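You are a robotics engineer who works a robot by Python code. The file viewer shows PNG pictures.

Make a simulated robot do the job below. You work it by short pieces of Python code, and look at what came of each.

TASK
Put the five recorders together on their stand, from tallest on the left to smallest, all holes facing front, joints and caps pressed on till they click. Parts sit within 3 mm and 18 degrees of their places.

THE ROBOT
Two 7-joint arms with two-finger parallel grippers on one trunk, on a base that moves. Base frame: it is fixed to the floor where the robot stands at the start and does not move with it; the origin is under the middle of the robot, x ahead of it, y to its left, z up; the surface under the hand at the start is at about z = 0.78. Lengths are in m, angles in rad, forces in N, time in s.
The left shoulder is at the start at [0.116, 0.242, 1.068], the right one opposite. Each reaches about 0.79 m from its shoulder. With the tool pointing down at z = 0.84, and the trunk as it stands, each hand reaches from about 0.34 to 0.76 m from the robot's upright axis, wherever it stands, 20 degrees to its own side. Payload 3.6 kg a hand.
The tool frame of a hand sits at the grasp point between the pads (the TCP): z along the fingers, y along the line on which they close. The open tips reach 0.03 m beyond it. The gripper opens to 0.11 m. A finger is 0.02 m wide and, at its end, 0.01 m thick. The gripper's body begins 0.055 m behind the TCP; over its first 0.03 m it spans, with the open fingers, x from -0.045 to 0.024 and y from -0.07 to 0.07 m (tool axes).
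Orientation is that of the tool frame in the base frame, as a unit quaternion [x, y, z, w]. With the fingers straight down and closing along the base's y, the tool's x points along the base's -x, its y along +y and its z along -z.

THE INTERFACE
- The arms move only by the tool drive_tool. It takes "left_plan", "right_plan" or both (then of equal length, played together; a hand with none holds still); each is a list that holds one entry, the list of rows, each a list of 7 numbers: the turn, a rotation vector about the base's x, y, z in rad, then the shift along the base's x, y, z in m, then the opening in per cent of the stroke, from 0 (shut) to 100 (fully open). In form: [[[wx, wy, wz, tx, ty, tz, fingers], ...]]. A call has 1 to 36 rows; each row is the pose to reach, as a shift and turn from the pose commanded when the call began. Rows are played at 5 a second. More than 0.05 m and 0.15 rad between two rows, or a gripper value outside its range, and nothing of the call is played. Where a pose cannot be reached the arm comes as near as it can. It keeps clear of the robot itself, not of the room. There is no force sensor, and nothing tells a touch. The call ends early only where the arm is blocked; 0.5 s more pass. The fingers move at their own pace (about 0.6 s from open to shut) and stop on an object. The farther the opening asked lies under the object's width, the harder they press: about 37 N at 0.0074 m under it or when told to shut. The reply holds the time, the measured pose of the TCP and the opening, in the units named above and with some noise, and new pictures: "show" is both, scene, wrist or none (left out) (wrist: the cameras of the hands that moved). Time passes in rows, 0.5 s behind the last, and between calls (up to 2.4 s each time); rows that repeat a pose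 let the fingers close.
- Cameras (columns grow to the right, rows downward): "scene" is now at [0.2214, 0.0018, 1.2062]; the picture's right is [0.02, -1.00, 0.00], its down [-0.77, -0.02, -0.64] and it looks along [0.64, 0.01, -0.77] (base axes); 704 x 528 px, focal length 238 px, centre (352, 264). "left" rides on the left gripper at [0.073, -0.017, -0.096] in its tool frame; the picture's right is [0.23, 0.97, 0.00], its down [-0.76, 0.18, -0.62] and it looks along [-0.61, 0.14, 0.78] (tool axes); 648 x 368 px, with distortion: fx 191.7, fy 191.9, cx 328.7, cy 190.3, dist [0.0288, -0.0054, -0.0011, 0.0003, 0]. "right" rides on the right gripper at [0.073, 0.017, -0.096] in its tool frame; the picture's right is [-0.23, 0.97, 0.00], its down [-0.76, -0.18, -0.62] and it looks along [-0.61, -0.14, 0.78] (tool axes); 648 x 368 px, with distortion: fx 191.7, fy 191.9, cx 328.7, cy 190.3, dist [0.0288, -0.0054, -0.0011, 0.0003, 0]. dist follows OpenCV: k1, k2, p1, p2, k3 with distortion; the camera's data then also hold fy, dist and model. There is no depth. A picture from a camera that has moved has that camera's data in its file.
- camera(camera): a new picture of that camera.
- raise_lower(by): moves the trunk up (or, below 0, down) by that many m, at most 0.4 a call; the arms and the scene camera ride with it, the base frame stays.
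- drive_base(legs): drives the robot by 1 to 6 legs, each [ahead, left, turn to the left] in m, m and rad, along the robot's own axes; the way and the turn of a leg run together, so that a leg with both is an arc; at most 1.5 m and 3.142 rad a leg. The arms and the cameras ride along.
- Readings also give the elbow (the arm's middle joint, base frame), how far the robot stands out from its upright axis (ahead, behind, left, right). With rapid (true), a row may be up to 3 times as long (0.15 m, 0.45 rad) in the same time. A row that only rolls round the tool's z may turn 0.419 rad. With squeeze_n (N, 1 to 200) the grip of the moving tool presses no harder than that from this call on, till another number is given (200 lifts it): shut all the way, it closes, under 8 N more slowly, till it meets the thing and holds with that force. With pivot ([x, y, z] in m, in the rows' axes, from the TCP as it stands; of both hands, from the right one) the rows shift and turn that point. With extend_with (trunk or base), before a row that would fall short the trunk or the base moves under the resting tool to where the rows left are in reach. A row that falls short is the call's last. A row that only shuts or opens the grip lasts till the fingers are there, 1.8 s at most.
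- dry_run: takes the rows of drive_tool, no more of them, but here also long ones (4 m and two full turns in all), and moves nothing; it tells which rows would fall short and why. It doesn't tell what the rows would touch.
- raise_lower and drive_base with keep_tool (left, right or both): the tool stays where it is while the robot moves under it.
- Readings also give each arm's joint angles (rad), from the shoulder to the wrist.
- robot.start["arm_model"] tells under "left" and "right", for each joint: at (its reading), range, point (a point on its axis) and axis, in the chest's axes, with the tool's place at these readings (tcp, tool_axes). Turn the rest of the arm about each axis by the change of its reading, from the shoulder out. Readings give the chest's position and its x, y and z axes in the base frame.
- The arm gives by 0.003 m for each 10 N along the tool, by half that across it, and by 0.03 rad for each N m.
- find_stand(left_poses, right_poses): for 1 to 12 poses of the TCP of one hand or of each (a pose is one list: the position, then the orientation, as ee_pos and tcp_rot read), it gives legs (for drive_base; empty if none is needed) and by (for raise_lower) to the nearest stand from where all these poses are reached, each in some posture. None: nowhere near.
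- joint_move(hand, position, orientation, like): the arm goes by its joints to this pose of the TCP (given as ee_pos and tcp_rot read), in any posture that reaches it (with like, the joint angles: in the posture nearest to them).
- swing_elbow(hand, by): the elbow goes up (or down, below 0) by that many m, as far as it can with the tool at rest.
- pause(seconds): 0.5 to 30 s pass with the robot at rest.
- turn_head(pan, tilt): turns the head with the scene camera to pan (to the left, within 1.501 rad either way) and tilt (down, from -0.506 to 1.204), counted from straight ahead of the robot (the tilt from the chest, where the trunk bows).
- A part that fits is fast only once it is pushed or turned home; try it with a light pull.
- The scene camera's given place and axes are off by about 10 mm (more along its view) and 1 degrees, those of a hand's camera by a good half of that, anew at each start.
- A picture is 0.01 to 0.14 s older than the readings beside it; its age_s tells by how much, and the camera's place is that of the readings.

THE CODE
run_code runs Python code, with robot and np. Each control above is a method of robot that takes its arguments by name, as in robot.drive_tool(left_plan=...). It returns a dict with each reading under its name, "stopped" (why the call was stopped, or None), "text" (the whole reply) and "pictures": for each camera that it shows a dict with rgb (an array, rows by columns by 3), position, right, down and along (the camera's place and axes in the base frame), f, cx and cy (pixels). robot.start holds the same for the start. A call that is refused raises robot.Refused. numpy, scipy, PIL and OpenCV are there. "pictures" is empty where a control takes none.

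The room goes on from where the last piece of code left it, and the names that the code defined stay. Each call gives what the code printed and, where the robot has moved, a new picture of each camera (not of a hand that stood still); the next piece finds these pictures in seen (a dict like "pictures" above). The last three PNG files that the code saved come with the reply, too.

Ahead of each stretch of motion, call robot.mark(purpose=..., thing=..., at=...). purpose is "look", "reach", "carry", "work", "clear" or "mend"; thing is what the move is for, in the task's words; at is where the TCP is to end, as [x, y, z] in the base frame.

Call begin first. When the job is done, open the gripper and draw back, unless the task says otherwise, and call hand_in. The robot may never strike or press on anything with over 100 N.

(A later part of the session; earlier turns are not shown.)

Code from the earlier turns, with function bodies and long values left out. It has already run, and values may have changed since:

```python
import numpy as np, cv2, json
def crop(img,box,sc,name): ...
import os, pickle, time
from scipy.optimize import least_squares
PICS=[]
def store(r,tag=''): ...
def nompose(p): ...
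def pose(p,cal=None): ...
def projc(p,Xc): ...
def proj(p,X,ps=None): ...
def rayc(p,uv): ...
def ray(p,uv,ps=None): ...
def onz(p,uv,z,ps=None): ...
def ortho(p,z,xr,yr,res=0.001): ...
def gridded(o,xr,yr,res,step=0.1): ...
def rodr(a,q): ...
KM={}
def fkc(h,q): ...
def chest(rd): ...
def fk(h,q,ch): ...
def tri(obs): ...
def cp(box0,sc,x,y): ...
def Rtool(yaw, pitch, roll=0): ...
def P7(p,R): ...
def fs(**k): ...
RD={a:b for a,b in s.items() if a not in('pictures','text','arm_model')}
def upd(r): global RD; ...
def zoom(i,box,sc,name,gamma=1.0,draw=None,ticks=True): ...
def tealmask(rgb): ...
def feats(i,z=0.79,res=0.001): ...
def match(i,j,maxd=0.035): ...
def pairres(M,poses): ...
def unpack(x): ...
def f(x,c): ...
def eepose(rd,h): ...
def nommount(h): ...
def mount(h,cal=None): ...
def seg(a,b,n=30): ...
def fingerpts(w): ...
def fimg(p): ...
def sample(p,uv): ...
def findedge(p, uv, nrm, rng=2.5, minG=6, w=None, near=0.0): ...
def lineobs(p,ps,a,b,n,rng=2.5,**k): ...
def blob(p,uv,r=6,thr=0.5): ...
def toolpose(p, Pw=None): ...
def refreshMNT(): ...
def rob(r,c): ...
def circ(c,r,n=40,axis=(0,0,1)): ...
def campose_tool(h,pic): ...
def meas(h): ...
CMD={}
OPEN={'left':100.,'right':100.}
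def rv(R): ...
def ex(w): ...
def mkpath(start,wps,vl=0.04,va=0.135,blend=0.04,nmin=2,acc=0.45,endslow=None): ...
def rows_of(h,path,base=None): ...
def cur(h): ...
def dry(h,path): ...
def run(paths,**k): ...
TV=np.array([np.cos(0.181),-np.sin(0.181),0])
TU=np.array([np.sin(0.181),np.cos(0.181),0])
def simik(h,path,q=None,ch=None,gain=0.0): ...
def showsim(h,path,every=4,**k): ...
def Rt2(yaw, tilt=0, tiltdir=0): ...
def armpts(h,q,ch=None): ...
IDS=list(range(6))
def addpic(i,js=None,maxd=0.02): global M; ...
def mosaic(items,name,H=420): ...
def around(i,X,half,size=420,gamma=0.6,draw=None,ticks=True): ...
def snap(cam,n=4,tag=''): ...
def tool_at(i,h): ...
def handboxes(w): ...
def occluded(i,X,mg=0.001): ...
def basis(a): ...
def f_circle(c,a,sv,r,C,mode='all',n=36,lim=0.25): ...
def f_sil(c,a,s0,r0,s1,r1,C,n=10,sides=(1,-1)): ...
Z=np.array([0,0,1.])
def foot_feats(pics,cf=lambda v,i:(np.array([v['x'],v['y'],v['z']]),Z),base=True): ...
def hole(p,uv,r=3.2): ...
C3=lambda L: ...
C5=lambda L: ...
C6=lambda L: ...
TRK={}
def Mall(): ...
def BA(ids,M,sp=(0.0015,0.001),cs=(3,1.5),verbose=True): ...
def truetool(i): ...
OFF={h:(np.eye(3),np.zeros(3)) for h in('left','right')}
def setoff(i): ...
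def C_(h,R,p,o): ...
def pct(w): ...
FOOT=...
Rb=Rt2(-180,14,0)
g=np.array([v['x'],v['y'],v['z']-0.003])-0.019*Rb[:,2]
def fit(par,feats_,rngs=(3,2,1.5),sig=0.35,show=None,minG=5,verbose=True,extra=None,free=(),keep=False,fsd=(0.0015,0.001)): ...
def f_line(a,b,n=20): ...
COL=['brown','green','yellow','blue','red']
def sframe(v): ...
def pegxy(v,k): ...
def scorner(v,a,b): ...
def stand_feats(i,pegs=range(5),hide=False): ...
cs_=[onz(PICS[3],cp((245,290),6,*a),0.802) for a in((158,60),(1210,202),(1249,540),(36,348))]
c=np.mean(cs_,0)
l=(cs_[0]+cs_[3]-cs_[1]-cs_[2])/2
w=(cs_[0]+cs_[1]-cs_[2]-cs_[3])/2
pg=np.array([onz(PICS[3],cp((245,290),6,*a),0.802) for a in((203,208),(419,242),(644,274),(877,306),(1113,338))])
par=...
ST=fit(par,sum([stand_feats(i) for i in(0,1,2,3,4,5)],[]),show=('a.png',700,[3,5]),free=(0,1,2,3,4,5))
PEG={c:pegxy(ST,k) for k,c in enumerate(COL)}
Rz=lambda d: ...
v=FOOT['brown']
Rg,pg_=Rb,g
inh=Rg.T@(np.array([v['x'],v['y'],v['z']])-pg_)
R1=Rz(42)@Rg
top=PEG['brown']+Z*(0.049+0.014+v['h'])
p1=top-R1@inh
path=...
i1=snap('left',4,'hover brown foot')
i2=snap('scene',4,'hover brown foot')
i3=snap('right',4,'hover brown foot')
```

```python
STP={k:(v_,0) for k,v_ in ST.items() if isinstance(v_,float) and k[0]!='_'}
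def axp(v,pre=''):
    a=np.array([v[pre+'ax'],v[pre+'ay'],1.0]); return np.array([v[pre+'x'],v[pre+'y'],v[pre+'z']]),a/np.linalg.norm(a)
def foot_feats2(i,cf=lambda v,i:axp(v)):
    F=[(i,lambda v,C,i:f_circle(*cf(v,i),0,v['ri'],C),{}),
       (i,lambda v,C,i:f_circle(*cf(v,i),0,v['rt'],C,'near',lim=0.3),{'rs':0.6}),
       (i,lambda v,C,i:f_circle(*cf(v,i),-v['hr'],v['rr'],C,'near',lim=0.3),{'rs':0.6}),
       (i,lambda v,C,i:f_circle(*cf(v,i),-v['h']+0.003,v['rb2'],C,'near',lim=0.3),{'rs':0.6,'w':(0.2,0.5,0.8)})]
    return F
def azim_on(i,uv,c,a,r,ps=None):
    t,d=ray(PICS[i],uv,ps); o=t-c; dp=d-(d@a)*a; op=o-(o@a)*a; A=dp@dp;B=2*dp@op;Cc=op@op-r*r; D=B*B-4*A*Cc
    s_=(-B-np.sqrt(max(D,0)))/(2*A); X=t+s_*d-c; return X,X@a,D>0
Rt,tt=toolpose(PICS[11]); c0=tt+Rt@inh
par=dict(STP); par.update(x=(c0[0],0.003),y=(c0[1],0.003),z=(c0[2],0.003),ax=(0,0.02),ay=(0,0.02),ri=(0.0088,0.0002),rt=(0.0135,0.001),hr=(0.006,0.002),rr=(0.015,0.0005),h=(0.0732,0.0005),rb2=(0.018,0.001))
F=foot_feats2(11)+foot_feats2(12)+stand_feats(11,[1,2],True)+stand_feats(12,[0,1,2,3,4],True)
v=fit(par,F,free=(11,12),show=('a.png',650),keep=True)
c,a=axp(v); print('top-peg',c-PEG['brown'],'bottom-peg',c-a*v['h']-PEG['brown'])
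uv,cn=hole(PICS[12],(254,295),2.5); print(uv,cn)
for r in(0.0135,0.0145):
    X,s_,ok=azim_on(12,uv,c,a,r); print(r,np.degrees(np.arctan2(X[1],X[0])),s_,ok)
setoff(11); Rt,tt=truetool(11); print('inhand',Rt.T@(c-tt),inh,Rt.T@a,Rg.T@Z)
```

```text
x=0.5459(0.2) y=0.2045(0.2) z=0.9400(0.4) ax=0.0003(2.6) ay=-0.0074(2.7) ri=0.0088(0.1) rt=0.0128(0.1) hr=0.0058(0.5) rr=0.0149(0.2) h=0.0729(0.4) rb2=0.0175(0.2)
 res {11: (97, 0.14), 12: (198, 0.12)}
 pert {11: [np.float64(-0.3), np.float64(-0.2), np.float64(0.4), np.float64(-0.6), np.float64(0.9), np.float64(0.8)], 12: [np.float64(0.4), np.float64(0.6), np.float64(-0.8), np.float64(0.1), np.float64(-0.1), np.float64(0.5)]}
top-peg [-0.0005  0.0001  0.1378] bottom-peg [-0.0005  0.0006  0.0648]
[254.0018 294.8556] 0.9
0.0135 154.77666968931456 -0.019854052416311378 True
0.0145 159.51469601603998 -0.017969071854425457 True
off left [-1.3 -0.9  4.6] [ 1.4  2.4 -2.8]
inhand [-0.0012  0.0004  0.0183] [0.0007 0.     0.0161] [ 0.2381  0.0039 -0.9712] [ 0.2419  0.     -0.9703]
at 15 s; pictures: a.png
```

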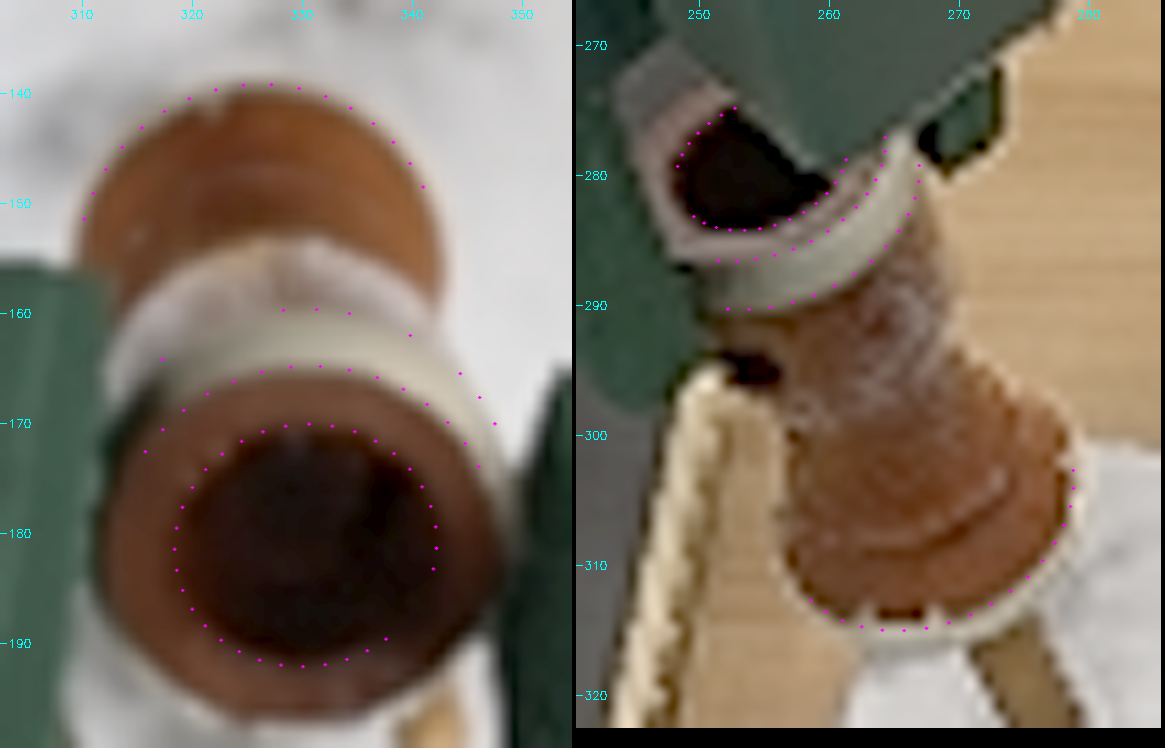

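```python
def align(a,b):
    w=np.cross(a,b); n=np.linalg.norm(w); return ex(w/n*np.arctan2(n,a@b)) if n>1e-9 else np.eye(3)
def moved(h,dR,c,c2,o=None):
    # commanded pose after turning by dR about the point c (true frame) and taking c to c2
    R,p=CMD[h]; pt=p+OFF[h][1]; return (dR@R,np.array(c2)+dR@(pt-c)-OFF[h][1],OPEN[h] if o is None else o)
dR=Rz(6)@align(a,Z); H=v['h']
w1=moved('left',dR,c,PEG['brown']+Z*(H+0.053)); w2=moved('left',dR,c,PEG['brown']+Z*(H-0.0025))
path=mkpath(cur('left'),[w1,w2],vl=0.012,va=0.08,blend=0.003,endslow=0.25)
print(len(path))
run({'left':path})
i1=snap('left',4,'set brown foot'); i2=snap('scene',4,'set brown foot'); print(i1,i2)
par=dict(STP); c0=PEG['brown']+Z*H; par.update(x=(c0[0],0.002),y=(c0[1],0.002),z=(c0[2],0.003),ax=(0,0.02),ay=(0,0.02),**{k:(v[k],0) for k in('ri','rt','hr','rr','h','rb2')})
F=foot_feats2(i1)+foot_feats2(i2)+stand_feats(i1,[1,2],True)+stand_feats(i2,[1,2,3,4],True)
v2=fit(par,F,free=(i1,i2),show=('a.png',650),keep=True)
c,a=axp(v2); print('top-peg',c-PEG['brown'],'bottom-peg',c-a*v['h']-PEG['brown']); Rt,tt=truetool(i1); print('inhand',Rt.T@(c-tt),'tool-cmd',tt-CMD['left'][1])
```

```text
9
left at [0.5444 0.2018 0.8925] err mm [-0.8 -1.4  6.5] mrad [ 3.2 -0.5 -5.1] w 0.0296 q [1.902, 0.543, -1.602, 2.232, 2.274, -2.187, 0.321] elb [0.5683, 0.4516, 1.0854] t 16.9
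14 15
x=0.5469(0.2) y=0.2040(0.2) z=0.8760(0.4) ax=0.0028(2.5) ay=-0.0020(2.6)
 res {14: (109, 0.19), 15: (158, 0.13)}
 pert {14: [np.float64(-0.7), np.float64(0.1), np.float64(0.3), np.float64(-0.1), np.float64(-0.2), np.float64(0.4)], 15: [np.float64(0.3), np.float64(-0.2), np.float64(-0.9), np.float64(-0.2), np.float64(0.0), np.float64(0.5)]}
top-peg [ 0.0005 -0.0004  0.0738] bottom-peg [ 0.0003 -0.0003  0.0009]
inhand [-0.0006  0.0002  0.0174] tool-cmd [-0.0009 -0.0017  0.007 ]
at 17 s; pictures: scene, left, a.png
```

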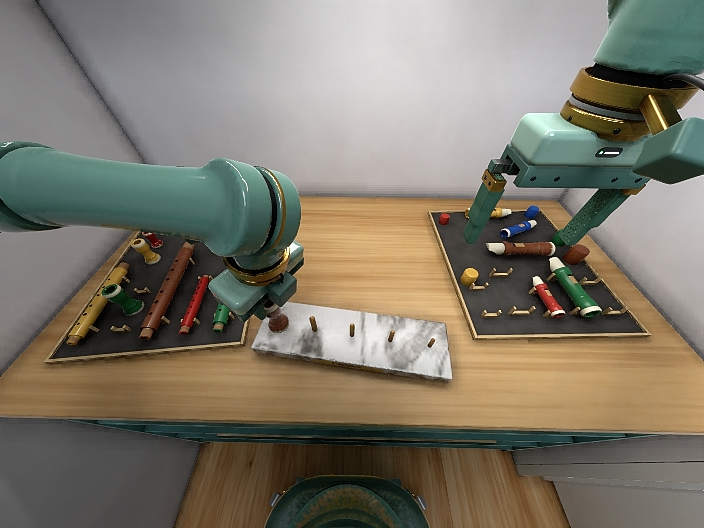

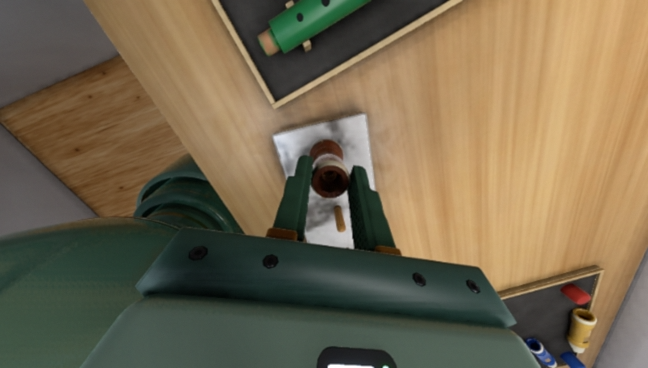

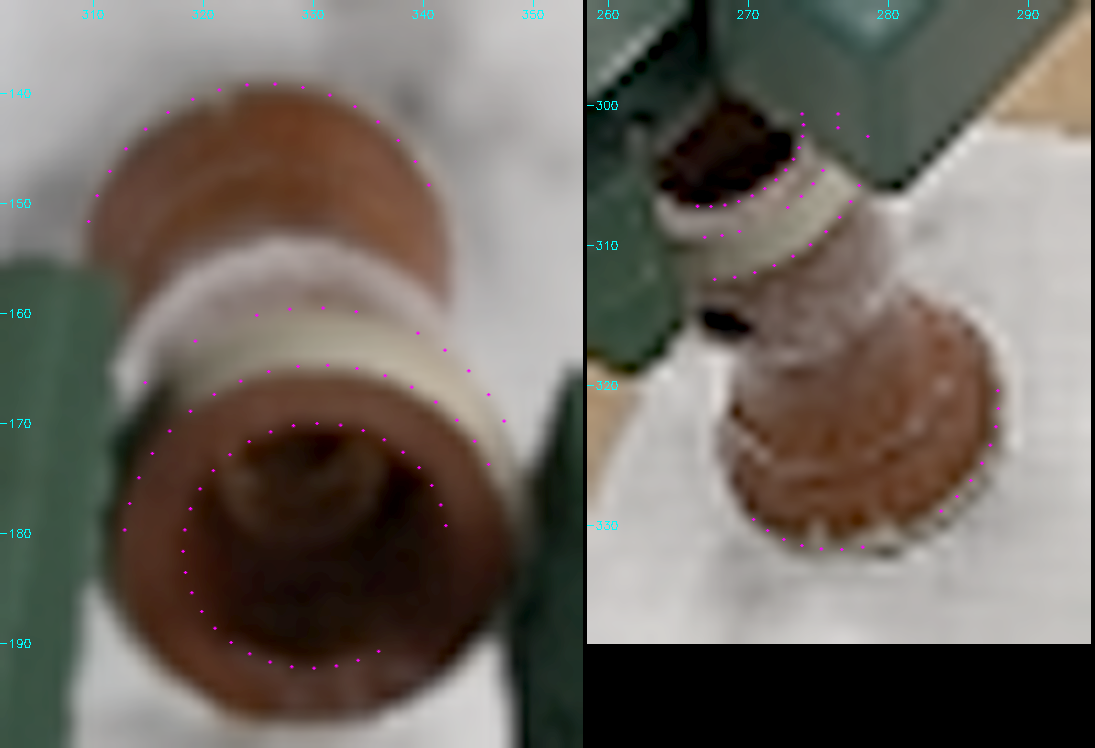

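```python
uv,cn=hole(PICS[15],(268.5,315.5),2.5); X,s_,ok=azim_on(15,uv,c,a,0.014); print('hole',np.degrees(np.arctan2(X[1],X[0])),s_,ok)
FOOTV={'brown':v}
X=tri(TRK['top','green'])[0]
FOOT['green']=fit(dict(x=(X[0],0.003),y=(X[1],0.003),z=(X[2],0.003),ri=(0.008,0.002),ro=(0.014,0.002),rb=(0.017,0.002),h=(X[2]-0.79,0.002)),foot_feats([6,3,5]))
v=FOOT['green']; Rg=Rt2(-50); g=np.array([v['x'],v['y'],v['z']+0.016])
R0,p0=CMD['left']
robot.mark(purpose='clear',thing='brown foot joint',at=[float(a) for a in p0+Z*0.05])
path=[(R0,p0+Z*0.001,pct(0.046))]+mkpath((R0,p0+Z*0.001,pct(0.046)),[(R0,p0+Z*0.065,pct(0.048)),(Rg,g+[-0.01,-0.03,0.085],pct(0.05)),(Rg,g+Z*0.05,pct(0.05))],blend=0.04)
print(len(path),dry('left',path)); showsim('left',path,5)
robot.mark(purpose='reach',thing='green foot joint',at=[float(a) for a in g])
run({'left':path})
i1=snap('left',4,'pre green foot'); i2=snap('scene',4,'pre green foot'); print(i1,i2)
mosaic([zoom(i1,(170,40,480,270),3,None,0.7),around(i2,PEG['brown']+Z*0.04,0.05,450)],'a.png');
```

```text
hole 165.2152209861619 -0.017472176313850514 True
x=0.6356(0.1) y=0.4928(0.1) z=0.8520(0.2) ri=0.0084(0.0) ro=0.0137(0.1) rb=0.0188(0.2) h=0.0571(0.5)
 res {6: (72, 0.11), 3: (68, 0.36), 5: (71, 0.48)}
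16 every row is in reach
0 [ 1.88  0.55 -1.61  2.23  2.25 -2.19  0.32] elbow [0.568 0.455 1.08 ] u 0.549 err 0.0001
5 [ 2.09  0.8  -1.6   2.23  2.46 -2.17  0.43] elbow [0.53  0.529 1.128] u 0.616 err 0.0000
10 [ 2.12  1.2  -1.65  2.14  2.46 -2.15  0.59] elbow [0.45  0.621 1.107] u 0.692 err 0.0000
15 [ 2.04  1.41 -1.67  1.93  2.31 -2.03  0.5 ] elbow [0.397 0.655 1.082] u 0.715 err 0.0000
left at [0.6346 0.4931 0.9176] err mm [-1.   0.3 -0.4] mrad [-1.5  2.8 -6.6] w 0.0495 q [2.054, 1.424, -1.669, 1.939, 2.328, -2.046, 0.504] elb [0.3978, 0.6564, 1.0825] t 20.6
16 17
at 21 s; pictures: scene, left, a.png
```

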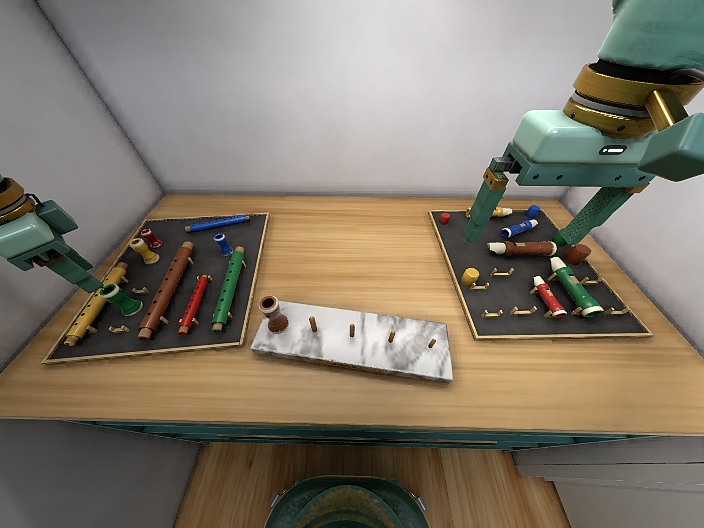

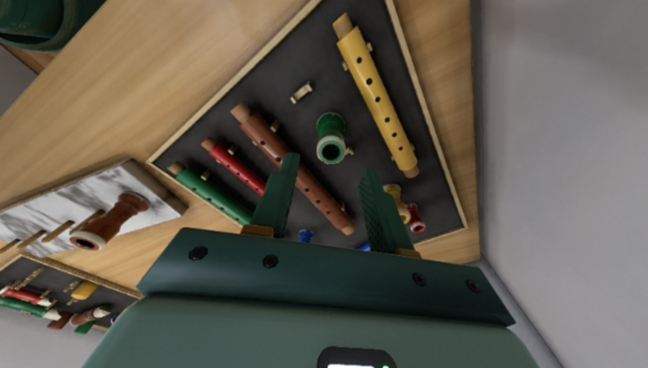

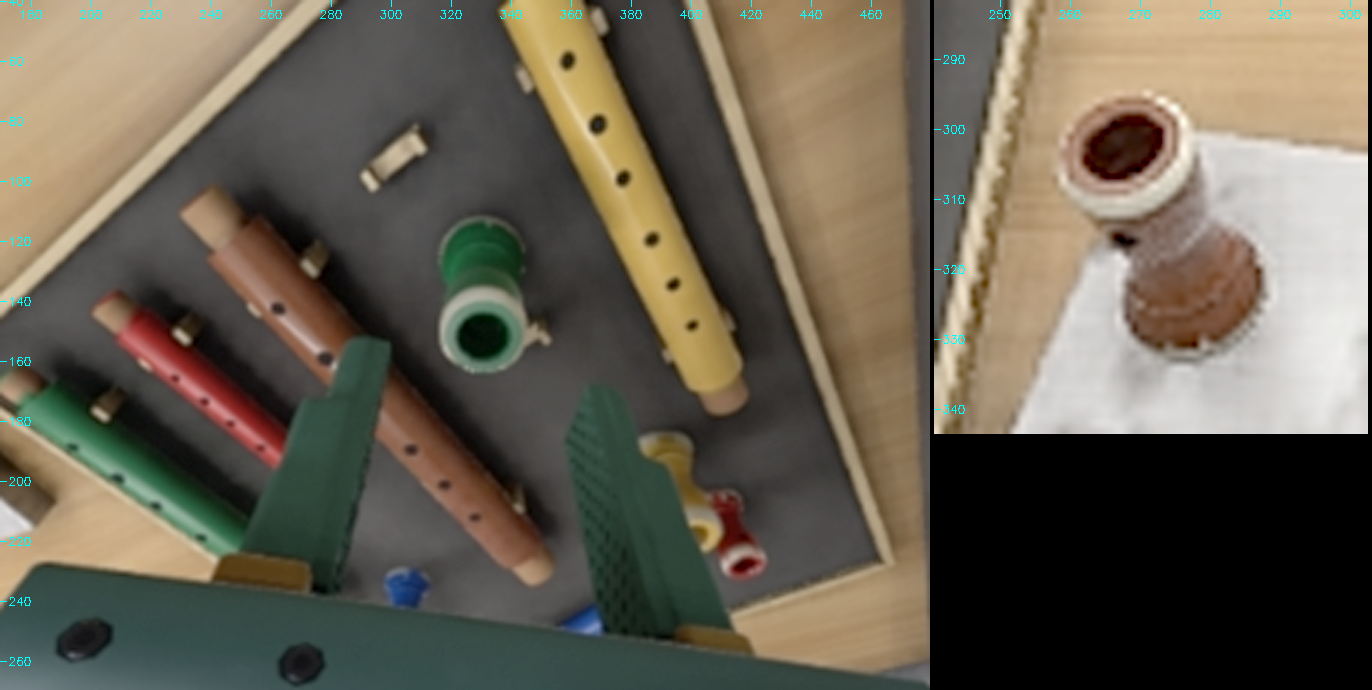

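```python
print(RD['stands out'],RD['robot x, y, heading'],np.array(RD['robot x, y, heading'][:2])@TU[:2])
for i,uv in[(3,(200,445)),(3,(176,520)),(0,(203,386)),(0,(126,525)),(3,(512,452)),(3,(519,474)),(3,(552,484)),(3,(567,524))]:
    X=onz(PICS[i],uv,0.0); print(i,uv,'v %.3f u %.3f'%(X@TV,X@TU))
zoom(16,(430,0,560,300),3,'a.png',0.7)
zoom(7,(200,0,330,240),4,'b.png',0.7)
for i,uv in[(16,(470,30)),(16,(476,200)),(7,(283,22)),(7,(240,205))]:
    X=onz(PICS[i],uv,0.779); print(i,uv,'v %.3f u %.3f'%(X@TV,X@TU))
```

```text
[0.509, 0.309, 0.61, 0.527] [0.1112, 0.1505, -0.179] 0.16805893979538294
3 (200, 445) v 0.364 u 0.769
3 (176, 520) v 0.157 u 0.763
0 (203, 386) v 0.367 u 0.756
0 (126, 525) v -0.077 u 0.755
3 (512, 452) v 0.364 u -0.480
3 (519, 474) v 0.298 u -0.479
3 (552, 484) v 0.272 u -0.590
3 (567, 524) v 0.171 u -0.588
16 (470, 30) v 0.520 u 0.752
16 (476, 200) v 0.756 u 0.751
7 (283, 22) v 0.855 u 0.752
7 (240, 205) v 0.605 u 0.748
at 21 s; pictures: a.png, b.png
```

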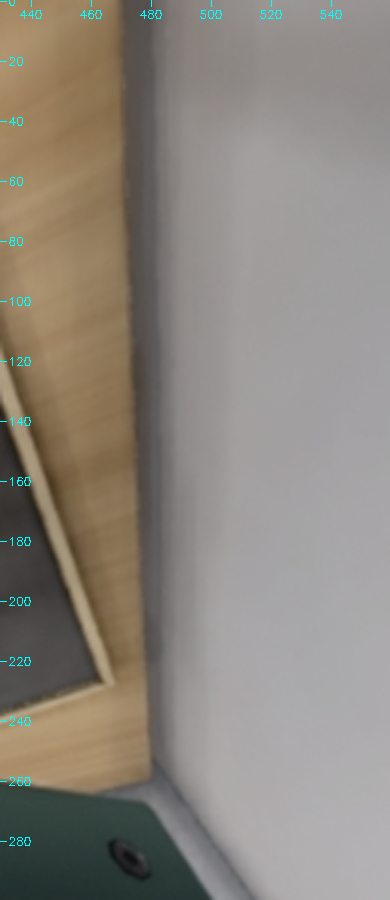

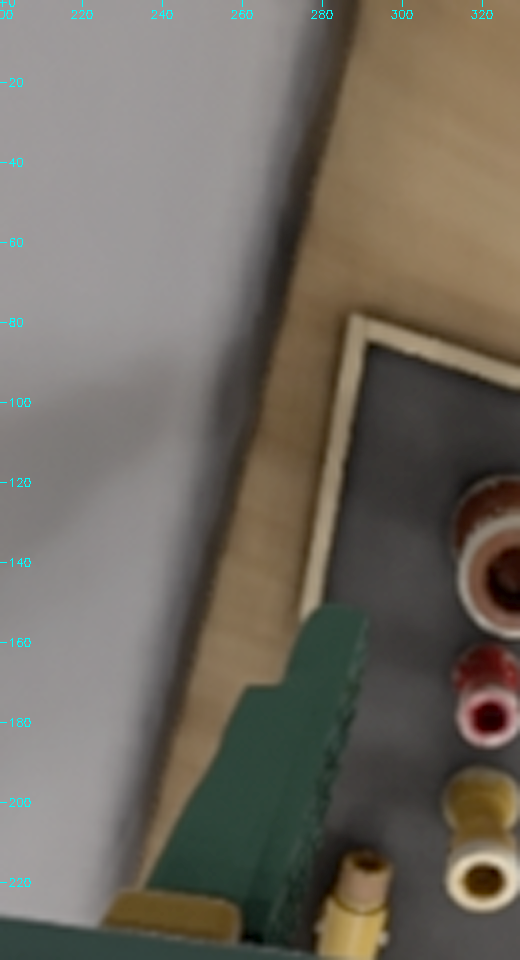

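```python
robot.mark(purpose='reach',thing='green foot joint',at=[float(a) for a in g])
r=upd(robot.swing_elbow(hand='left',by=0.16)); print(r['text']); print(np.array(RD['left_elbow'])@TU)
def check(h,path,q=None,quiet=False):
    o=simik(h,path,q); sg=1 if h=='left' else -1; wall=0.757 if h=='left' else 0.473
    cl={}
    for k,rad in(('elbow',0.065),('wrist',0.055),('j6',0.05),('cam',0.035)):
        cl[k]=round(min(wall-sg*(armpts(h,a[0])[k]@TU)-rad for a in o),3)
    zmin=round(min(min(armpts(h,a[0])[k][2]-rad for k,rad in(('elbow',0.065),('wrist',0.055),('j6',0.05),('cam',0.03))) for a in o),3)
    e=max(a[2] for a in o); lim=min(np.minimum(a[0]-KM[h]['rng'][:,0],KM[h]['rng'][:,1]-a[0]).min() for a in o)
    if not quiet: print(h,'n',len(path),'wall',{k:float(x_) for k,x_ in cl.items()},'zmin',zmin,'ikerr %.4f'%e,'lim %.2f'%lim,'qend',np.round(o[-1][0],2),'elb',np.round(o[-1][1],3))
    return min(cl.values())>0.012 and e<0.002 and zmin>0.785
def go(paths,force=False,**k):
    ok=True
    for h,p_ in paths.items():
        a=check(h,p_); d=dry(h,p_)
        if d!='every row is in reach': print(d); ok=False
        ok&=a
    if not ok and not force: raise RuntimeError('path not clear')
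    return run(paths,**k)
i1=snap('left',4,'pre green foot'); print(i1,toolpose(PICS[i1])[1]-CMD['left'][1])
```

```text
time_s: 22.1
left_ee_pos: [0.6345, 0.493, 0.9185]
left_tcp_rot: [0.426, 0.905, -0.001, 0.0]
left_width: 0.0495
left_joint angles: [2.171, 1.391, -1.916, 1.911, 2.239, -1.89, 0.415]
left_elbow: [0.3943, 0.6519, 1.1098]
left hand out of reach, approached as far as the arm can: row 1
right_ee_pos: [0.5061, -0.1328, 1.0341]
right_tcp_rot: [0.089, 0.996, 0.001, -0.001]
right_width: 0.11
right_joint angles: [2.105, 0.878, -1.461, 2.058, -2.032, 2.217, -2.704]
right_elbow: [0.3388, -0.3626, 1.1556]
trunk travel left (down, up): [-0.186, 0.577]
robot x, y, heading: [0.1112, 0.1505, -0.179]
stands out: [0.51, 0.309, 0.61, 0.528]
chest position: [0.1962, 0.1355, 1.0962]
chest axes: [[0.9548, -0.1743, -0.2409], [0.1796, 0.9837, -0.0001], [0.237, -0.0432, 0.9705]]
head pan, tilt: [0.021, 0.878]
0.7122299282948231
18 [-0.0014  0.0001 -0.0001]
at 22 s; pictures: scene
```

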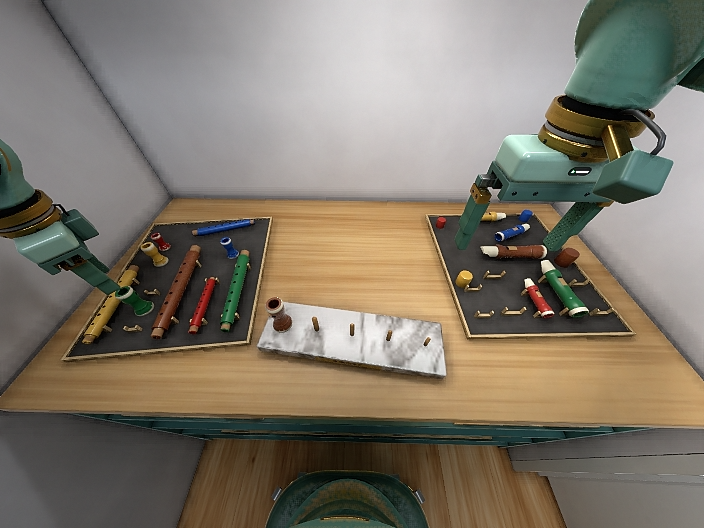

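```python
def nullfam(h,R,p,q,ch=None,n=60,st=0.06):
    ch=chest(RD) if ch is None else ch; out=[]
    for sg in(-1,1):
        qq=np.array(q,float); prev=None; L=[]
        for k in range(n):
            pp,RR,pts,axs=fkc(h,qq); J=np.vstack([np.cross(axs,pp-pts).T,axs.T*0.2]); nv=np.linalg.svd(J)[2][-1]
            nv=nv*(sg*np.sign(nv[2]) if prev is None else np.sign(nv@prev)); prev=nv
            q2=qq+st*nv
            if np.any(q2>KM[h]['rng'][:,1])or np.any(q2<KM[h]['rng'][:,0]): break
            qq,el,e=simik(h,[(R,p,0)],q2,ch)[0]
            if e>0.002: break
            L.append((qq,el))
        out=(L[::-1] if sg<0 else out+L)
    return out
for q,el in nullfam('left',*CMD['left'],RD['left_joint angles'])[::4]: print(np.round(q,2),np.round(el,3),'u %.3f'%(el@TU))
```

```text
[ 2.68  1.29 -2.53  1.9   2.24 -1.67  0.3 ] [0.394 0.645 1.153] u 0.706
[ 2.54  1.33 -2.36  1.9   2.24 -1.75  0.34] [0.393 0.649 1.138] u 0.709
[ 2.4   1.36 -2.18  1.9   2.23 -1.81  0.37] [0.393 0.65  1.126] u 0.711
[ 2.24  1.38 -2.01  1.9   2.23 -1.86  0.4 ] [0.394 0.651 1.116] u 0.712
[ 2.05  1.39 -1.79  1.9   2.24 -1.92  0.43] [0.394 0.652 1.105] u 0.712
[ 1.89  1.39 -1.61  1.9   2.24 -1.96  0.45] [0.394 0.652 1.097] u 0.712
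[ 1.74  1.39 -1.43  1.9   2.24 -2.    0.48] [0.395 0.652 1.089] u 0.712
[ 1.58  1.39 -1.26  1.9   2.25 -2.05  0.5 ] [0.395 0.652 1.081] u 0.712
[ 1.43  1.37 -1.08  1.9   2.25 -2.1   0.53] [0.396 0.651 1.072] u 0.711
[ 1.28  1.36 -0.91  1.9   2.26 -2.16  0.56] [0.396 0.649 1.062] u 0.710
[ 1.14  1.33 -0.74  1.9   2.28 -2.24  0.6 ] [0.398 0.647 1.049] u 0.708
[ 1.02  1.28 -0.58  1.9   2.31 -2.33  0.66] [0.4   0.644 1.034] u 0.705
[ 0.92  1.23 -0.43  1.9   2.35 -2.46  0.74] [0.402 0.638 1.017] u 0.700
[ 0.85  1.17 -0.32  1.9   2.41 -2.61  0.84] [0.405 0.631 1.   ] u 0.694
[ 0.82  1.11 -0.24  1.9   2.51 -2.76  0.96] [0.408 0.624 0.986] u 0.687
at 22 s; pictures: none, as the robot has not moved
```

```python
def resync(hs=('left','right')):
    for h in hs:
        R,p=meas(h); Re,pe=eepose(RD,h); CMD[h]=(ex(0.4*rv(Re@R.T))@R,0.6*p+0.4*pe); OFF[h]=(np.eye(3),np.zeros(3))
r=upd(robot.drive_base(legs=[[0.0,-0.05,0.0]],keep_tool='left')); print(r['text']); print(np.array(RD['left_elbow'])@TU)
resync()
i1=snap('left',4,'pre green foot'); i2=snap('scene',4,'base2'); print(i1,i2)
```

```text
time_s: 23.8
left_ee_pos: [0.6347, 0.4943, 0.9186]
left_tcp_rot: [0.425, 0.905, -0.001, -0.001]
left_width: 0.0495
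left_joint angles: [2.152, 1.447, -1.888, 1.792, 2.239, -1.923, 0.264]
left_elbow: [0.369, 0.6115, 1.1067]
right_ee_pos: [0.4972, -0.1815, 1.035]
right_tcp_rot: [0.09, 0.996, 0.001, -0.001]
right_width: 0.11
right_joint angles: [2.105, 0.878, -1.461, 2.058, -2.032, 2.217, -2.704]
right_elbow: [0.3325, -0.4108, 1.1573]
trunk travel left (down, up): [-0.209, 0.554]
robot x, y, heading: [0.1053, 0.1027, -0.175]
stands out: [0.512, 0.309, 0.61, 0.527]
chest position: [0.188, 0.0876, 1.0958]
chest axes: [[0.9547, -0.1744, -0.2412], [0.1796, 0.9837, -0.0006], [0.2374, -0.0428, 0.9705]]
head pan, tilt: [0.021, 0.878]
0.6679355585891564
19 20
at 24 s; pictures: scene, right
```

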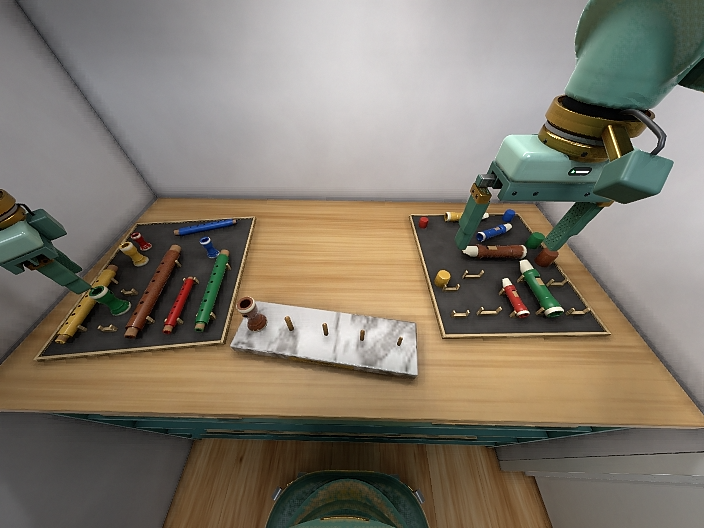

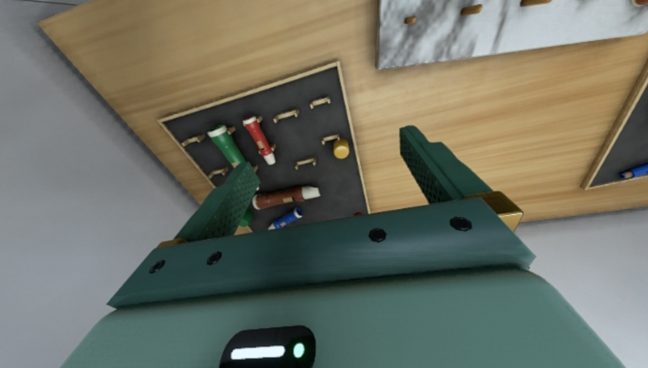

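```python
HX={k:tri(ob)[0] for k,ob in TRK.items() if k[0]!='top'}
GONE=set()
def findholes(i,maxd=2.0):
    p=PICS[i]; C=pose(p)[1]; out={}
    for k,X in HX.items():
        if k[0] in GONE: continue
        Xc=(X-C)@pose(p)[0]
        if Xc[2]<0.03 or occluded(i,X[None],0.004)[0]: continue
        d=C-X; el=d[2]/np.linalg.norm(d)
        if el<0.6: continue
        uv=proj(p,X); rpx=0.002*p['f']/Xc[2]
        q,cn=hole(p,uv,max(2.0 if p['cam']=='scene' else 2.8,rpx*1.3+1.5))
        if q is not None and cn>0.25 and np.linalg.norm(q-uv)<maxd: out[k]=q
    return out
def locate(i,maxd=2.5):
    p=PICS[i]; R,t=pose(p); H=findholes(i,maxd)
    if len(H)<4: print('few holes',len(H)); return
    X=np.array([HX[k] for k in H]); U=np.array(list(H.values()))
    f=lambda e: np.r_[rob((proj(p,X,(ex(e[:3]*0.0015)@R,t+e[3:]*0.001))-U).ravel()/0.25,1.5),e]
    e=least_squares(f,np.zeros(6)).x; p['fix']=(ex(e[:3]*0.0015)@R,t+e[3:]*0.001)
    print('loc',i,len(H),'res',np.round(np.median(np.abs(proj(p,X)-U)),2),'pert',np.round(e*np.r_[[1.5]*3,[1]*3],1)); return H
for i in(9,11,16,19,20,17):
    H=locate(i)
    if H and i in(9,11,16,20):
        for k,q in H.items():
            if np.linalg.norm(proj(PICS[i],HX[k])-q)<0.8: TRK[k].append((i,q))
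for i in(9,11,16,20): print(addpic(i,[0,1,2,3,4,5,6,7]),end=' ')
print(refreshMNT())
t0=time.time(); x,P=BA(IDS,Mall(),cs=(1.5,)); print(time.time()-t0)
print(IDS); print(np.round(x[27:].reshape(-1,6)*1000,1)); print(mount('left')[1],mount('right')[1])
HX={k:tri(ob)[0] for k,ob in TRK.items() if k[0]!='top'}
del PICS[19]['fix']; locate(19)
v=FOOT['green']
FOOT['green']=v=fit(dict(x=(v['x'],0.003),y=(v['y'],0.003),z=(v['z'],0.003),ri=(0.008,0.002),ro=(0.014,0.002),rb=(0.017,0.002),h=(v['z']-0.79,0.002)),foot_feats([19,16,6,3,20]),show=('a.png',280))
setoff(19)
```

```text
loc 9 6 res 0.11 pert [-0.2 -0.1  0.1  0.4 -0.6  0.1]
few holes 3
loc 16 13 res 0.29 pert [ 1.  -0.7  0.6 -0.3 -0.5 -0.2]
loc 19 13 res 0.23 pert [ 1.3 -1.  -0.3  0.5 -0.5 -0.3]
loc 20 11 res 0.11 pert [-0.2 -0.4  0.1  0.2  0.2 -0.1]
loc 17 12 res 0.07 pert [ 0.1 -0.2  0.2  0.2  0.2 -0. ]
78 103 36 1882 (array([ 0.0728, -0.017 , -0.0953]), array([0.0009, 0.0009, 0.0008]), 13)
res 0.14096766073008082 0.09777794679462204 0.13589311199994936
[[ 0.0173  0.0058 -0.0002  0.0084  0.0011 -0.    ]
 [-0.0026 -0.0159  0.0004  0.0066  0.0038  0.0012]
 [-0.0025 -0.0059  0.0052 -0.0006 -0.0058 -0.0058]]
geo [ 0.0237 -0.0637  0.0251  0.0457  0.0304  0.0095  0.0557  0.0235 -0.0552]
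sd [[0.0014 0.0012 0.0012 0.0008 0.0008 0.0009]
 [0.0015 0.0009 0.0008 0.0001 0.0003 0.0005]
 [0.0012 0.0008 0.0008 0.0001 0.0003 0.0005]]
81.92265772819519
[0, 1, 2, 3, 4, 5, 6, 7, 9, 11, 16, 20]
[[-0.2  0.3 -0.1 -0.  -0.3  0. ]
 [ 0.5 -0.2  0.6  0.2  0.5 -0.2]
 [-0.2  0.8  0.7  0.1  0.7  0.3]
 [-0.4  0.3 -0.3  0.3  0.6  0.2]
 [-1.   0.8  0.8  0.2  0.2 -0.6]
 [-0.1 -0.9 -0.6 -0.1 -1.3  0. ]
 [-0.8 -0.1  0.3 -0.1 -0.6  0.2]
 [ 0.2 -0.2 -1.   0.3  0.4 -0.3]
 [ 0.4 -0.1 -1.3  0.2 -1.1 -0.2]
 [ 0.3 -0.2  0.9 -0.5  0.9  0.1]
 [-0.   0.1  0.3 -0.4  0.4  0.7]
 [ 0.4 -0.9  0.3 -0.2 -0.4 -0.3]]
[ 0.0806 -0.0194 -0.0965] [ 0.0677  0.0226 -0.097 ]
loc 19 13 res 0.14 pert [ 0.6 -0.4 -0.9  0.5  0.3  0.3]
x=0.6360(0.0) y=0.4929(0.0) z=0.8526(0.1) ri=0.0084(0.0) ro=0.0137(0.1) rb=0.0158(0.1) h=0.0614(0.3)
 res {19: (72, 0.1), 16: (72, 0.11), 6: (72, 0.11), 3: (72, 0.39), 20: (70, 0.6)}
off left [ 0.5  0.1 -0.2] [-0.5 -0.4 -1. ]
at 24 s; pictures: a.png
```

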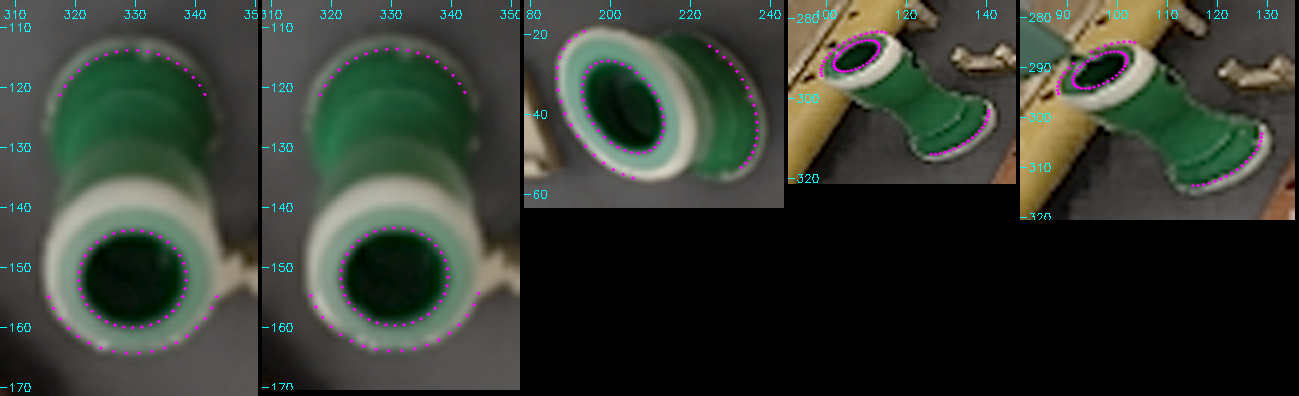

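```python
ST=fit({**{k:(v_,{'sx':.002,'sy':.002,'sz':.002,'syaw':.005,'sL':.001,'sW':.001,'sp':.0005,'so':.0005}.get(k,0)) for k,(v_,_) in STP.items()}},sum([stand_feats(i) for i in(0,1,2,3,4,5)],[])+stand_feats(11,[1,2])+stand_feats(20,[1,2,3,4]))
STP={k:(v_,0) for k,v_ in ST.items() if isinstance(v_,float) and k[0]!='_'}; PEG={c:pegxy(ST,k) for k,c in enumerate(COL)}; print(PEG)
FLOOR=0.7898
def grip(h,Rg,g,w,vl=0.03,via=None):
    path=mkpath(cur(h),(via or [])+[C_(h,Rg,g,pct(w))],vl=vl,endslow=0.25,blend=0.015); path+=[(path[-1][0],path[-1][1],0)]
    return go({h:path})
v=FOOT['green']; Rg=Rt2(-50); top0=np.array([v['x'],v['y'],v['z']]); g=top0+Z*0.016; H=v['z']-FLOOR
grip('left',Rg,g,0.042)
assert 0.024<RD['left_width']<0.030
inh=Rg.T@(top0-g); R1=Rt2(-200); top=PEG['green']+Z*(0.044+0.014+H); p1=top-R1@inh-Z*0.003
path=mkpath(cur('left'),[C_('left',Rt2(-58),g+[0,-0.005,0.085],0),C_('left',Rt2(-130),(0.62,0.30,0.985),0),C_('left',Rt2(-185),p1+[0.03,0.02,0.03],0),C_('left',R1,p1,0)],blend=0.05)
robot.mark(purpose='carry',thing='green foot joint',at=[float(a) for a in p1-Z*0.055])
go({'left':path})
i1=snap('left',4,'hover green foot'); i2=snap('scene',4,'hover green foot'); print(i1,i2)
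mosaic([around(i1,top-Z*0.03,0.05,700),around(i2,top-Z*0.05,0.06,700)],'a.png');
```

```text
sx=0.5043(0.1) sy=0.0748(0.0) sz=0.8019(0.1) syaw=-0.3118(0.3) sL=0.3377(0.1) sW=0.0985(0.1) sp=0.0681(0.0) so=0.0003(0.1)
 res {0: (132, 0.11), 1: (127, 0.15), 2: (130, 0.1), 3: (133, 0.13), 4: (88, 0.17), 5: (123, 0.1), 11: (25, 0.21), 20: (115, 0.15)}
{'brown': array([0.5464, 0.2044, 0.8019]), 'green': array([0.5255, 0.1395, 0.8019]), 'yellow': array([0.5046, 0.0747, 0.8019]), 'blue': array([0.4837, 0.0099, 0.8019]), 'red': array([ 0.4628, -0.055 ,  0.8019])}
left n 6 wall {'elbow': 0.024, 'wrist': 0.101, 'j6': 0.152, 'cam': 0.07} zmin 0.939 ikerr 0.0001 lim 0.63 qend [ 2.05  1.43 -1.94  1.78  2.1  -1.73  0.18] elb [0.374 0.61  1.097]
left at [0.6348 0.4925 0.8685] err mm [-0.8 -0.2 -0.2] mrad [-2.3 -1.3  0.6] w 0.0268 q [2.035, 1.438, -1.915, 1.787, 2.107, -1.731, 0.183] elb [0.3747, 0.6113, 1.096] t 25.7
left n 23 wall {'elbow': 0.025, 'wrist': 0.104, 'j6': 0.156, 'cam': 0.071} zmin 0.948 ikerr 0.0001 lim 0.34 qend [ 1.87  0.62 -1.5   2.17  2.32 -1.99 -1.09] elb [0.544 0.428 1.107]
left at [0.5246 0.1381 0.9355] err mm [-0.5 -1.3 -0.4] mrad [0.9 1.8 0.4] w 0.0268 q [1.84, 0.611, -1.506, 2.162, 2.3, -1.99, -1.098] elb [0.5457, 0.4273, 1.1115] t 30.7
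21 22
at 31 s; pictures: scene, left, a.png
```

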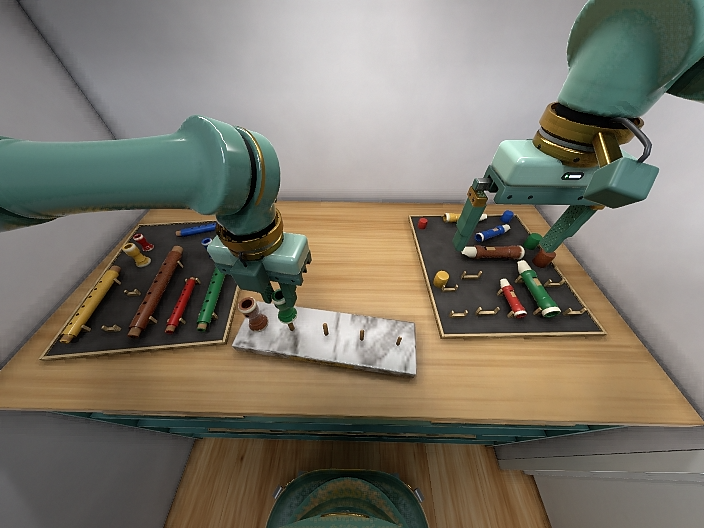

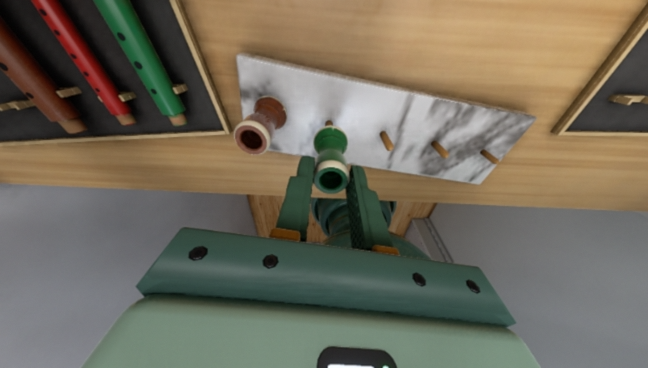

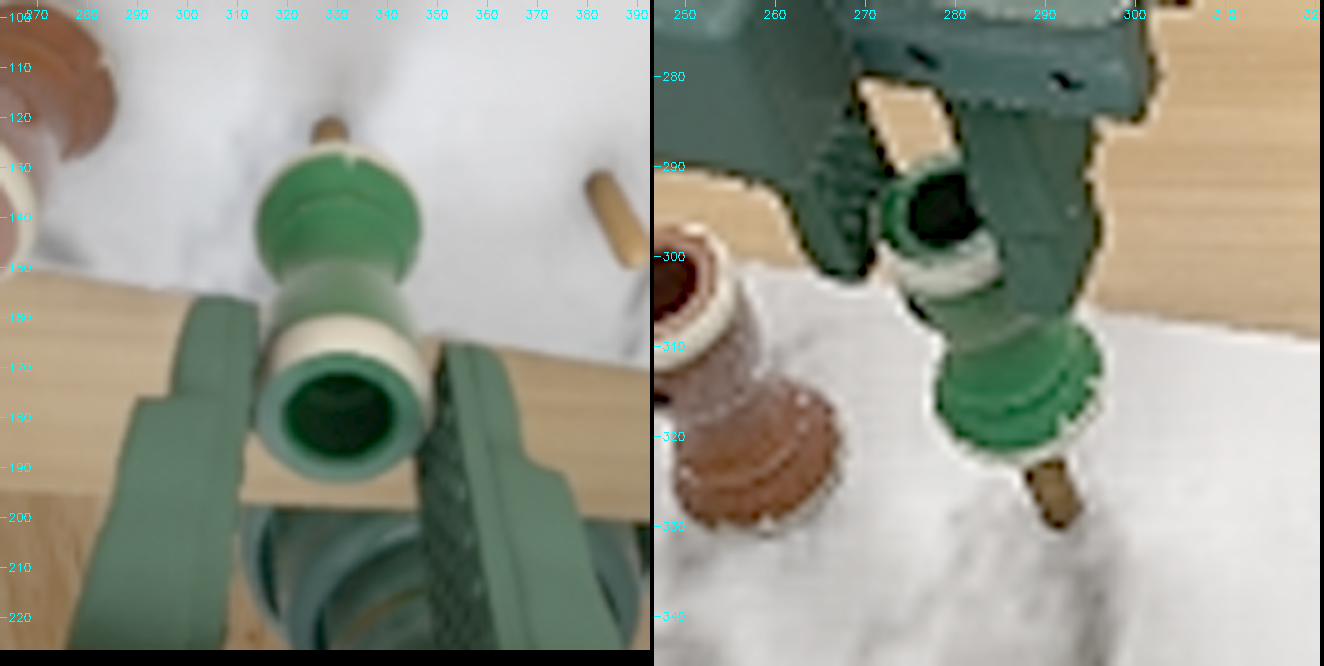

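```python
def hoverfit(col,i1,i2,inh,H,pegs1,pegs2,ri,ro,extra_pics=(),v0=None,c0=None):
    Rt,tt=toolpose(PICS[i1]); c0=tt+Rt@inh if c0 is None else c0
    par=dict(STP); par.update(x=(c0[0],0.003),y=(c0[1],0.003),z=(c0[2],0.002),ax=(0,0.015),ay=(0,0.015),ri=(ri,0.0002),rt=(ro*0.86,0.001),hr=(ro*0.39,0.001),rr=(ro,0.0005),h=(H,0.0004),rb2=(ro*1.16,0.001))
    if v0: par.update({k:(v0[k],0) for k in('ri','rt','hr','rr','h','rb2')})
    F=foot_feats2(i1)+foot_feats2(i2)+stand_feats(i1,pegs1,True)+stand_feats(i2,pegs2,True)
    for j in extra_pics: F+=foot_feats2(j)+stand_feats(j,pegs2,True)
    v=fit(par,F,free=(i1,i2,*extra_pics),show=('a.png',500),keep=True)
    c,a=axp(v); print('top-peg',c-PEG[col],'bottom-peg',c-a*v['h']-PEG[col]); Rt,tt=truetool(i1); print('inhand',Rt.T@(c-tt),'expected',inh,'tool-cmd',tt-CMD['left'][1])
    return v,c,a
def holeaz(i,uv,c,a,rs,rr=2.2):
    q,cn=hole(PICS[i],uv,rr)
    for r in rs:
        X,s_,ok=azim_on(i,q,c,a,r); print('hole',q,'r',r,'az %.1f s %.4f'%(np.degrees(np.arctan2(X[1],X[0])),s_),ok)
v,c,a=hoverfit('green',21,22,inh,H,[2,3,4],[2,3,4],0.0084,0.0137); FOOTV['green']=v
holeaz(22,(275.5,305.5),c,a,(0.012,0.0127,0.0134))
# the same hole seen on the tray
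for i,uv in((3,(122,291)),(5,(447,157)),(0,(144.7,226))): holeaz(i,uv,top0,Z,(0.0127,),1.6)
print(np.degrees(np.arctan2(*(pose(PICS[22])[1]-c)[1::-1])))
mosaic([around(22,c-Z*0.015,0.02,600,0.6),around(20,top0-Z*0.015,0.02,600,0.6)],'b.png');
```

```text
x=0.5260(0.2) y=0.1376(0.2) z=0.9192(0.3) ax=0.0009(3.3) ay=0.0002(2.5) ri=0.0084(0.1) rt=0.0117(0.1) hr=0.0062(0.5) rr=0.0134(0.3) h=0.0628(0.3) rb2=0.0166(0.1)
 res {21: (177, 0.14), 22: (152, 0.13)}
 pert {21: [np.float64(-0.0), np.float64(0.5), np.float64(-0.2), np.float64(0.8), np.float64(-0.2), np.float64(0.6)], 22: [np.float64(-0.4), np.float64(0.1), np.float64(-0.7), np.float64(-0.4), np.float64(0.4), np.float64(0.6)]}
top-peg [ 0.0005 -0.0019  0.1174] bottom-peg [ 0.0004 -0.0019  0.0546]
inhand [0.0008 0.0001 0.0169] expected [0.    0.    0.016] tool-cmd [ 0.0003 -0.0015  0.0003]
hole [276.1154 305.8669] r 0.012 az 134.4 s -0.0181 True
hole [276.1154 305.8669] r 0.0127 az 141.1 s -0.0158 True
hole [276.1154 305.8669] r 0.0134 az 146.0 s -0.0138 True
hole [122.2749 291.2161] r 0.0127 az -69.6 s -0.0150 True
hole [446.9452 158.423 ] r 0.0127 az -63.4 s -0.0167 True
hole [145.9139 225.541 ] r 0.0127 az -40.9 s -0.0171 False
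-160.93782720411733
at 31 s; pictures: a.png, b.png
```

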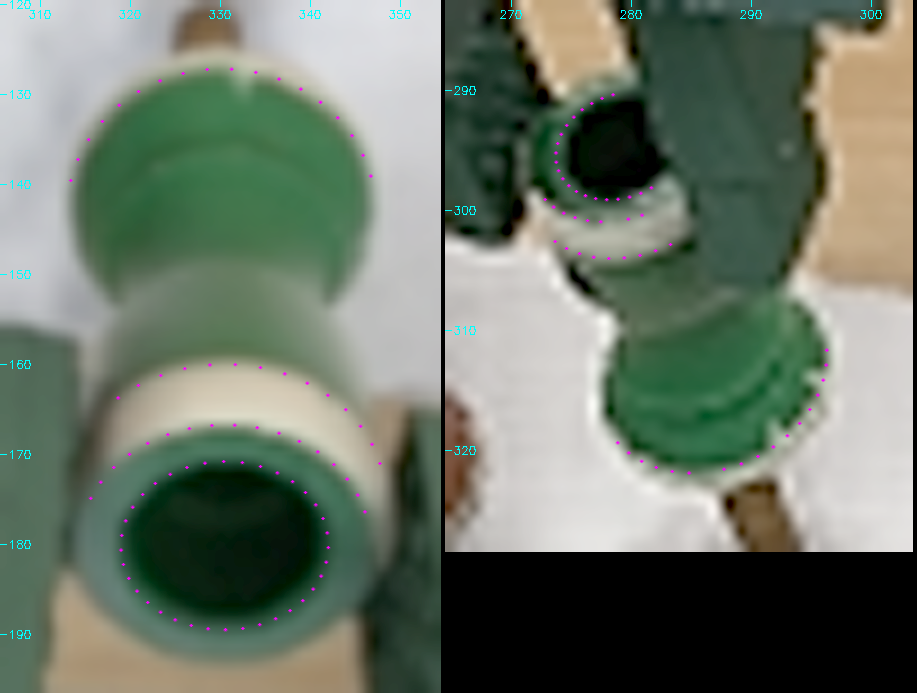

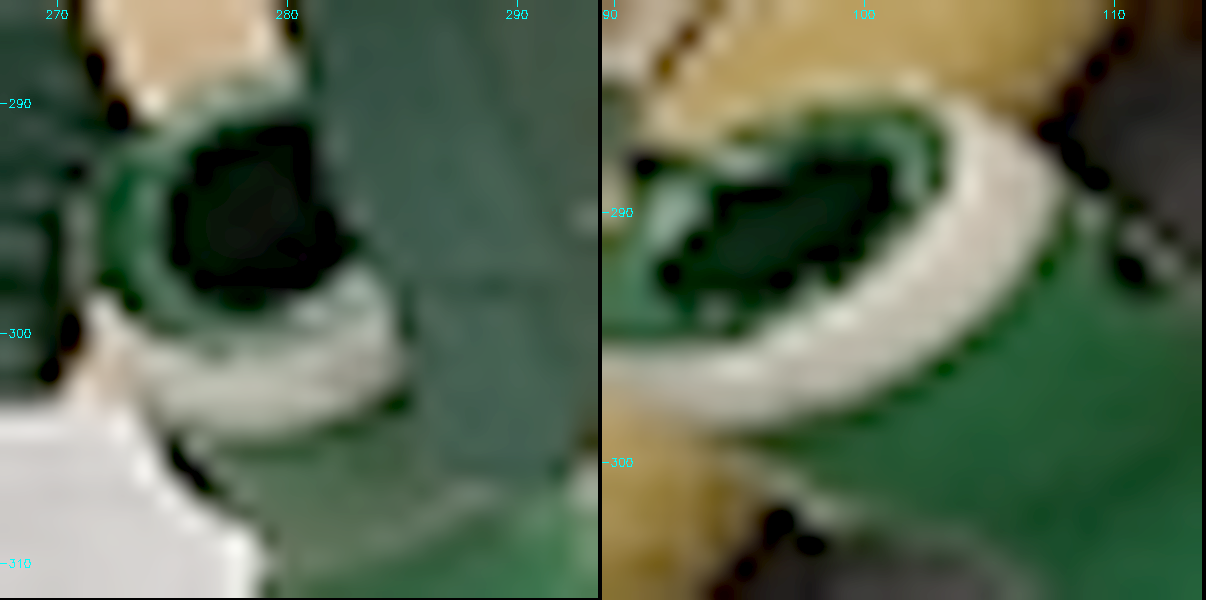

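```python
def seatfoot(col,v,c,a,dyaw,i1,press=0.0025):
    setoff(i1); k=COL.index(col); dR=Rz(dyaw)@align(a,Z); H=v['h']
    w1=moved('left',dR,c,PEG[col]+Z*(H+ST['ph%d'%k]+0.003)); w2=moved('left',dR,c,PEG[col]+Z*(H-press))
    path=mkpath(cur('left'),[w1,w2],vl=0.012,va=0.12,blend=0.002,endslow=0.25)
    go({'left':path})
    return snap('left',4,'set %s foot'%col),snap('scene',4,'set %s foot'%col)
i1,i2=seatfoot('green',v,c,a,20,21); print(i1,i2)
v2,c,a=hoverfit('green',i1,i2,inh,H,[2,3,4],[2,3,4],0.0084,0.0137,v0=v)
mosaic([around(i2,c-Z*0.02,0.03,600,0.6)],'b.png');
```

```text
off left [ 0.3 -1.5  0.3] [0.9 2.3 0.3]
left n 10 wall {'elbow': 0.171, 'wrist': 0.469, 'j6': 0.429, 'cam': 0.474} zmin 0.949 ikerr 0.0002 lim 0.34 qend [ 1.74  0.62 -1.61  2.17  2.08 -1.87 -0.81] elb [0.543 0.43  1.08 ]
left at [0.523  0.1404 0.8851] err mm [-1.5 -0.7  6.4] mrad [-0.3 -0.8 -3.4] w 0.0268 q [1.763, 0.621, -1.606, 2.175, 2.1, -1.869, -0.812] elb [0.5407, 0.428, 1.0834] t 32.9
23 24
x=0.5254(0.2) y=0.1400(0.1) z=0.8675(0.3) ax=-0.0055(2.7) ay=-0.0042(2.7)
 res {23: (173, 0.17), 24: (157, 0.14)}
 pert {23: [np.float64(-0.6), np.float64(-0.6), np.float64(1.9), np.float64(1.6), np.float64(-0.1), np.float64(-0.6)], 24: [np.float64(0.1), np.float64(0.1), np.float64(-0.2), np.float64(-0.3), np.float64(0.2), np.float64(0.2)]}
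top-peg [-0.0001  0.0005  0.0657] bottom-peg [0.0002 0.0008 0.0029]
inhand [0.0007 0.     0.0169] expected [0.    0.    0.016] tool-cmd [ 0.0002 -0.001   0.0057]
at 33 s; pictures: scene, left, a.png, b.png
```

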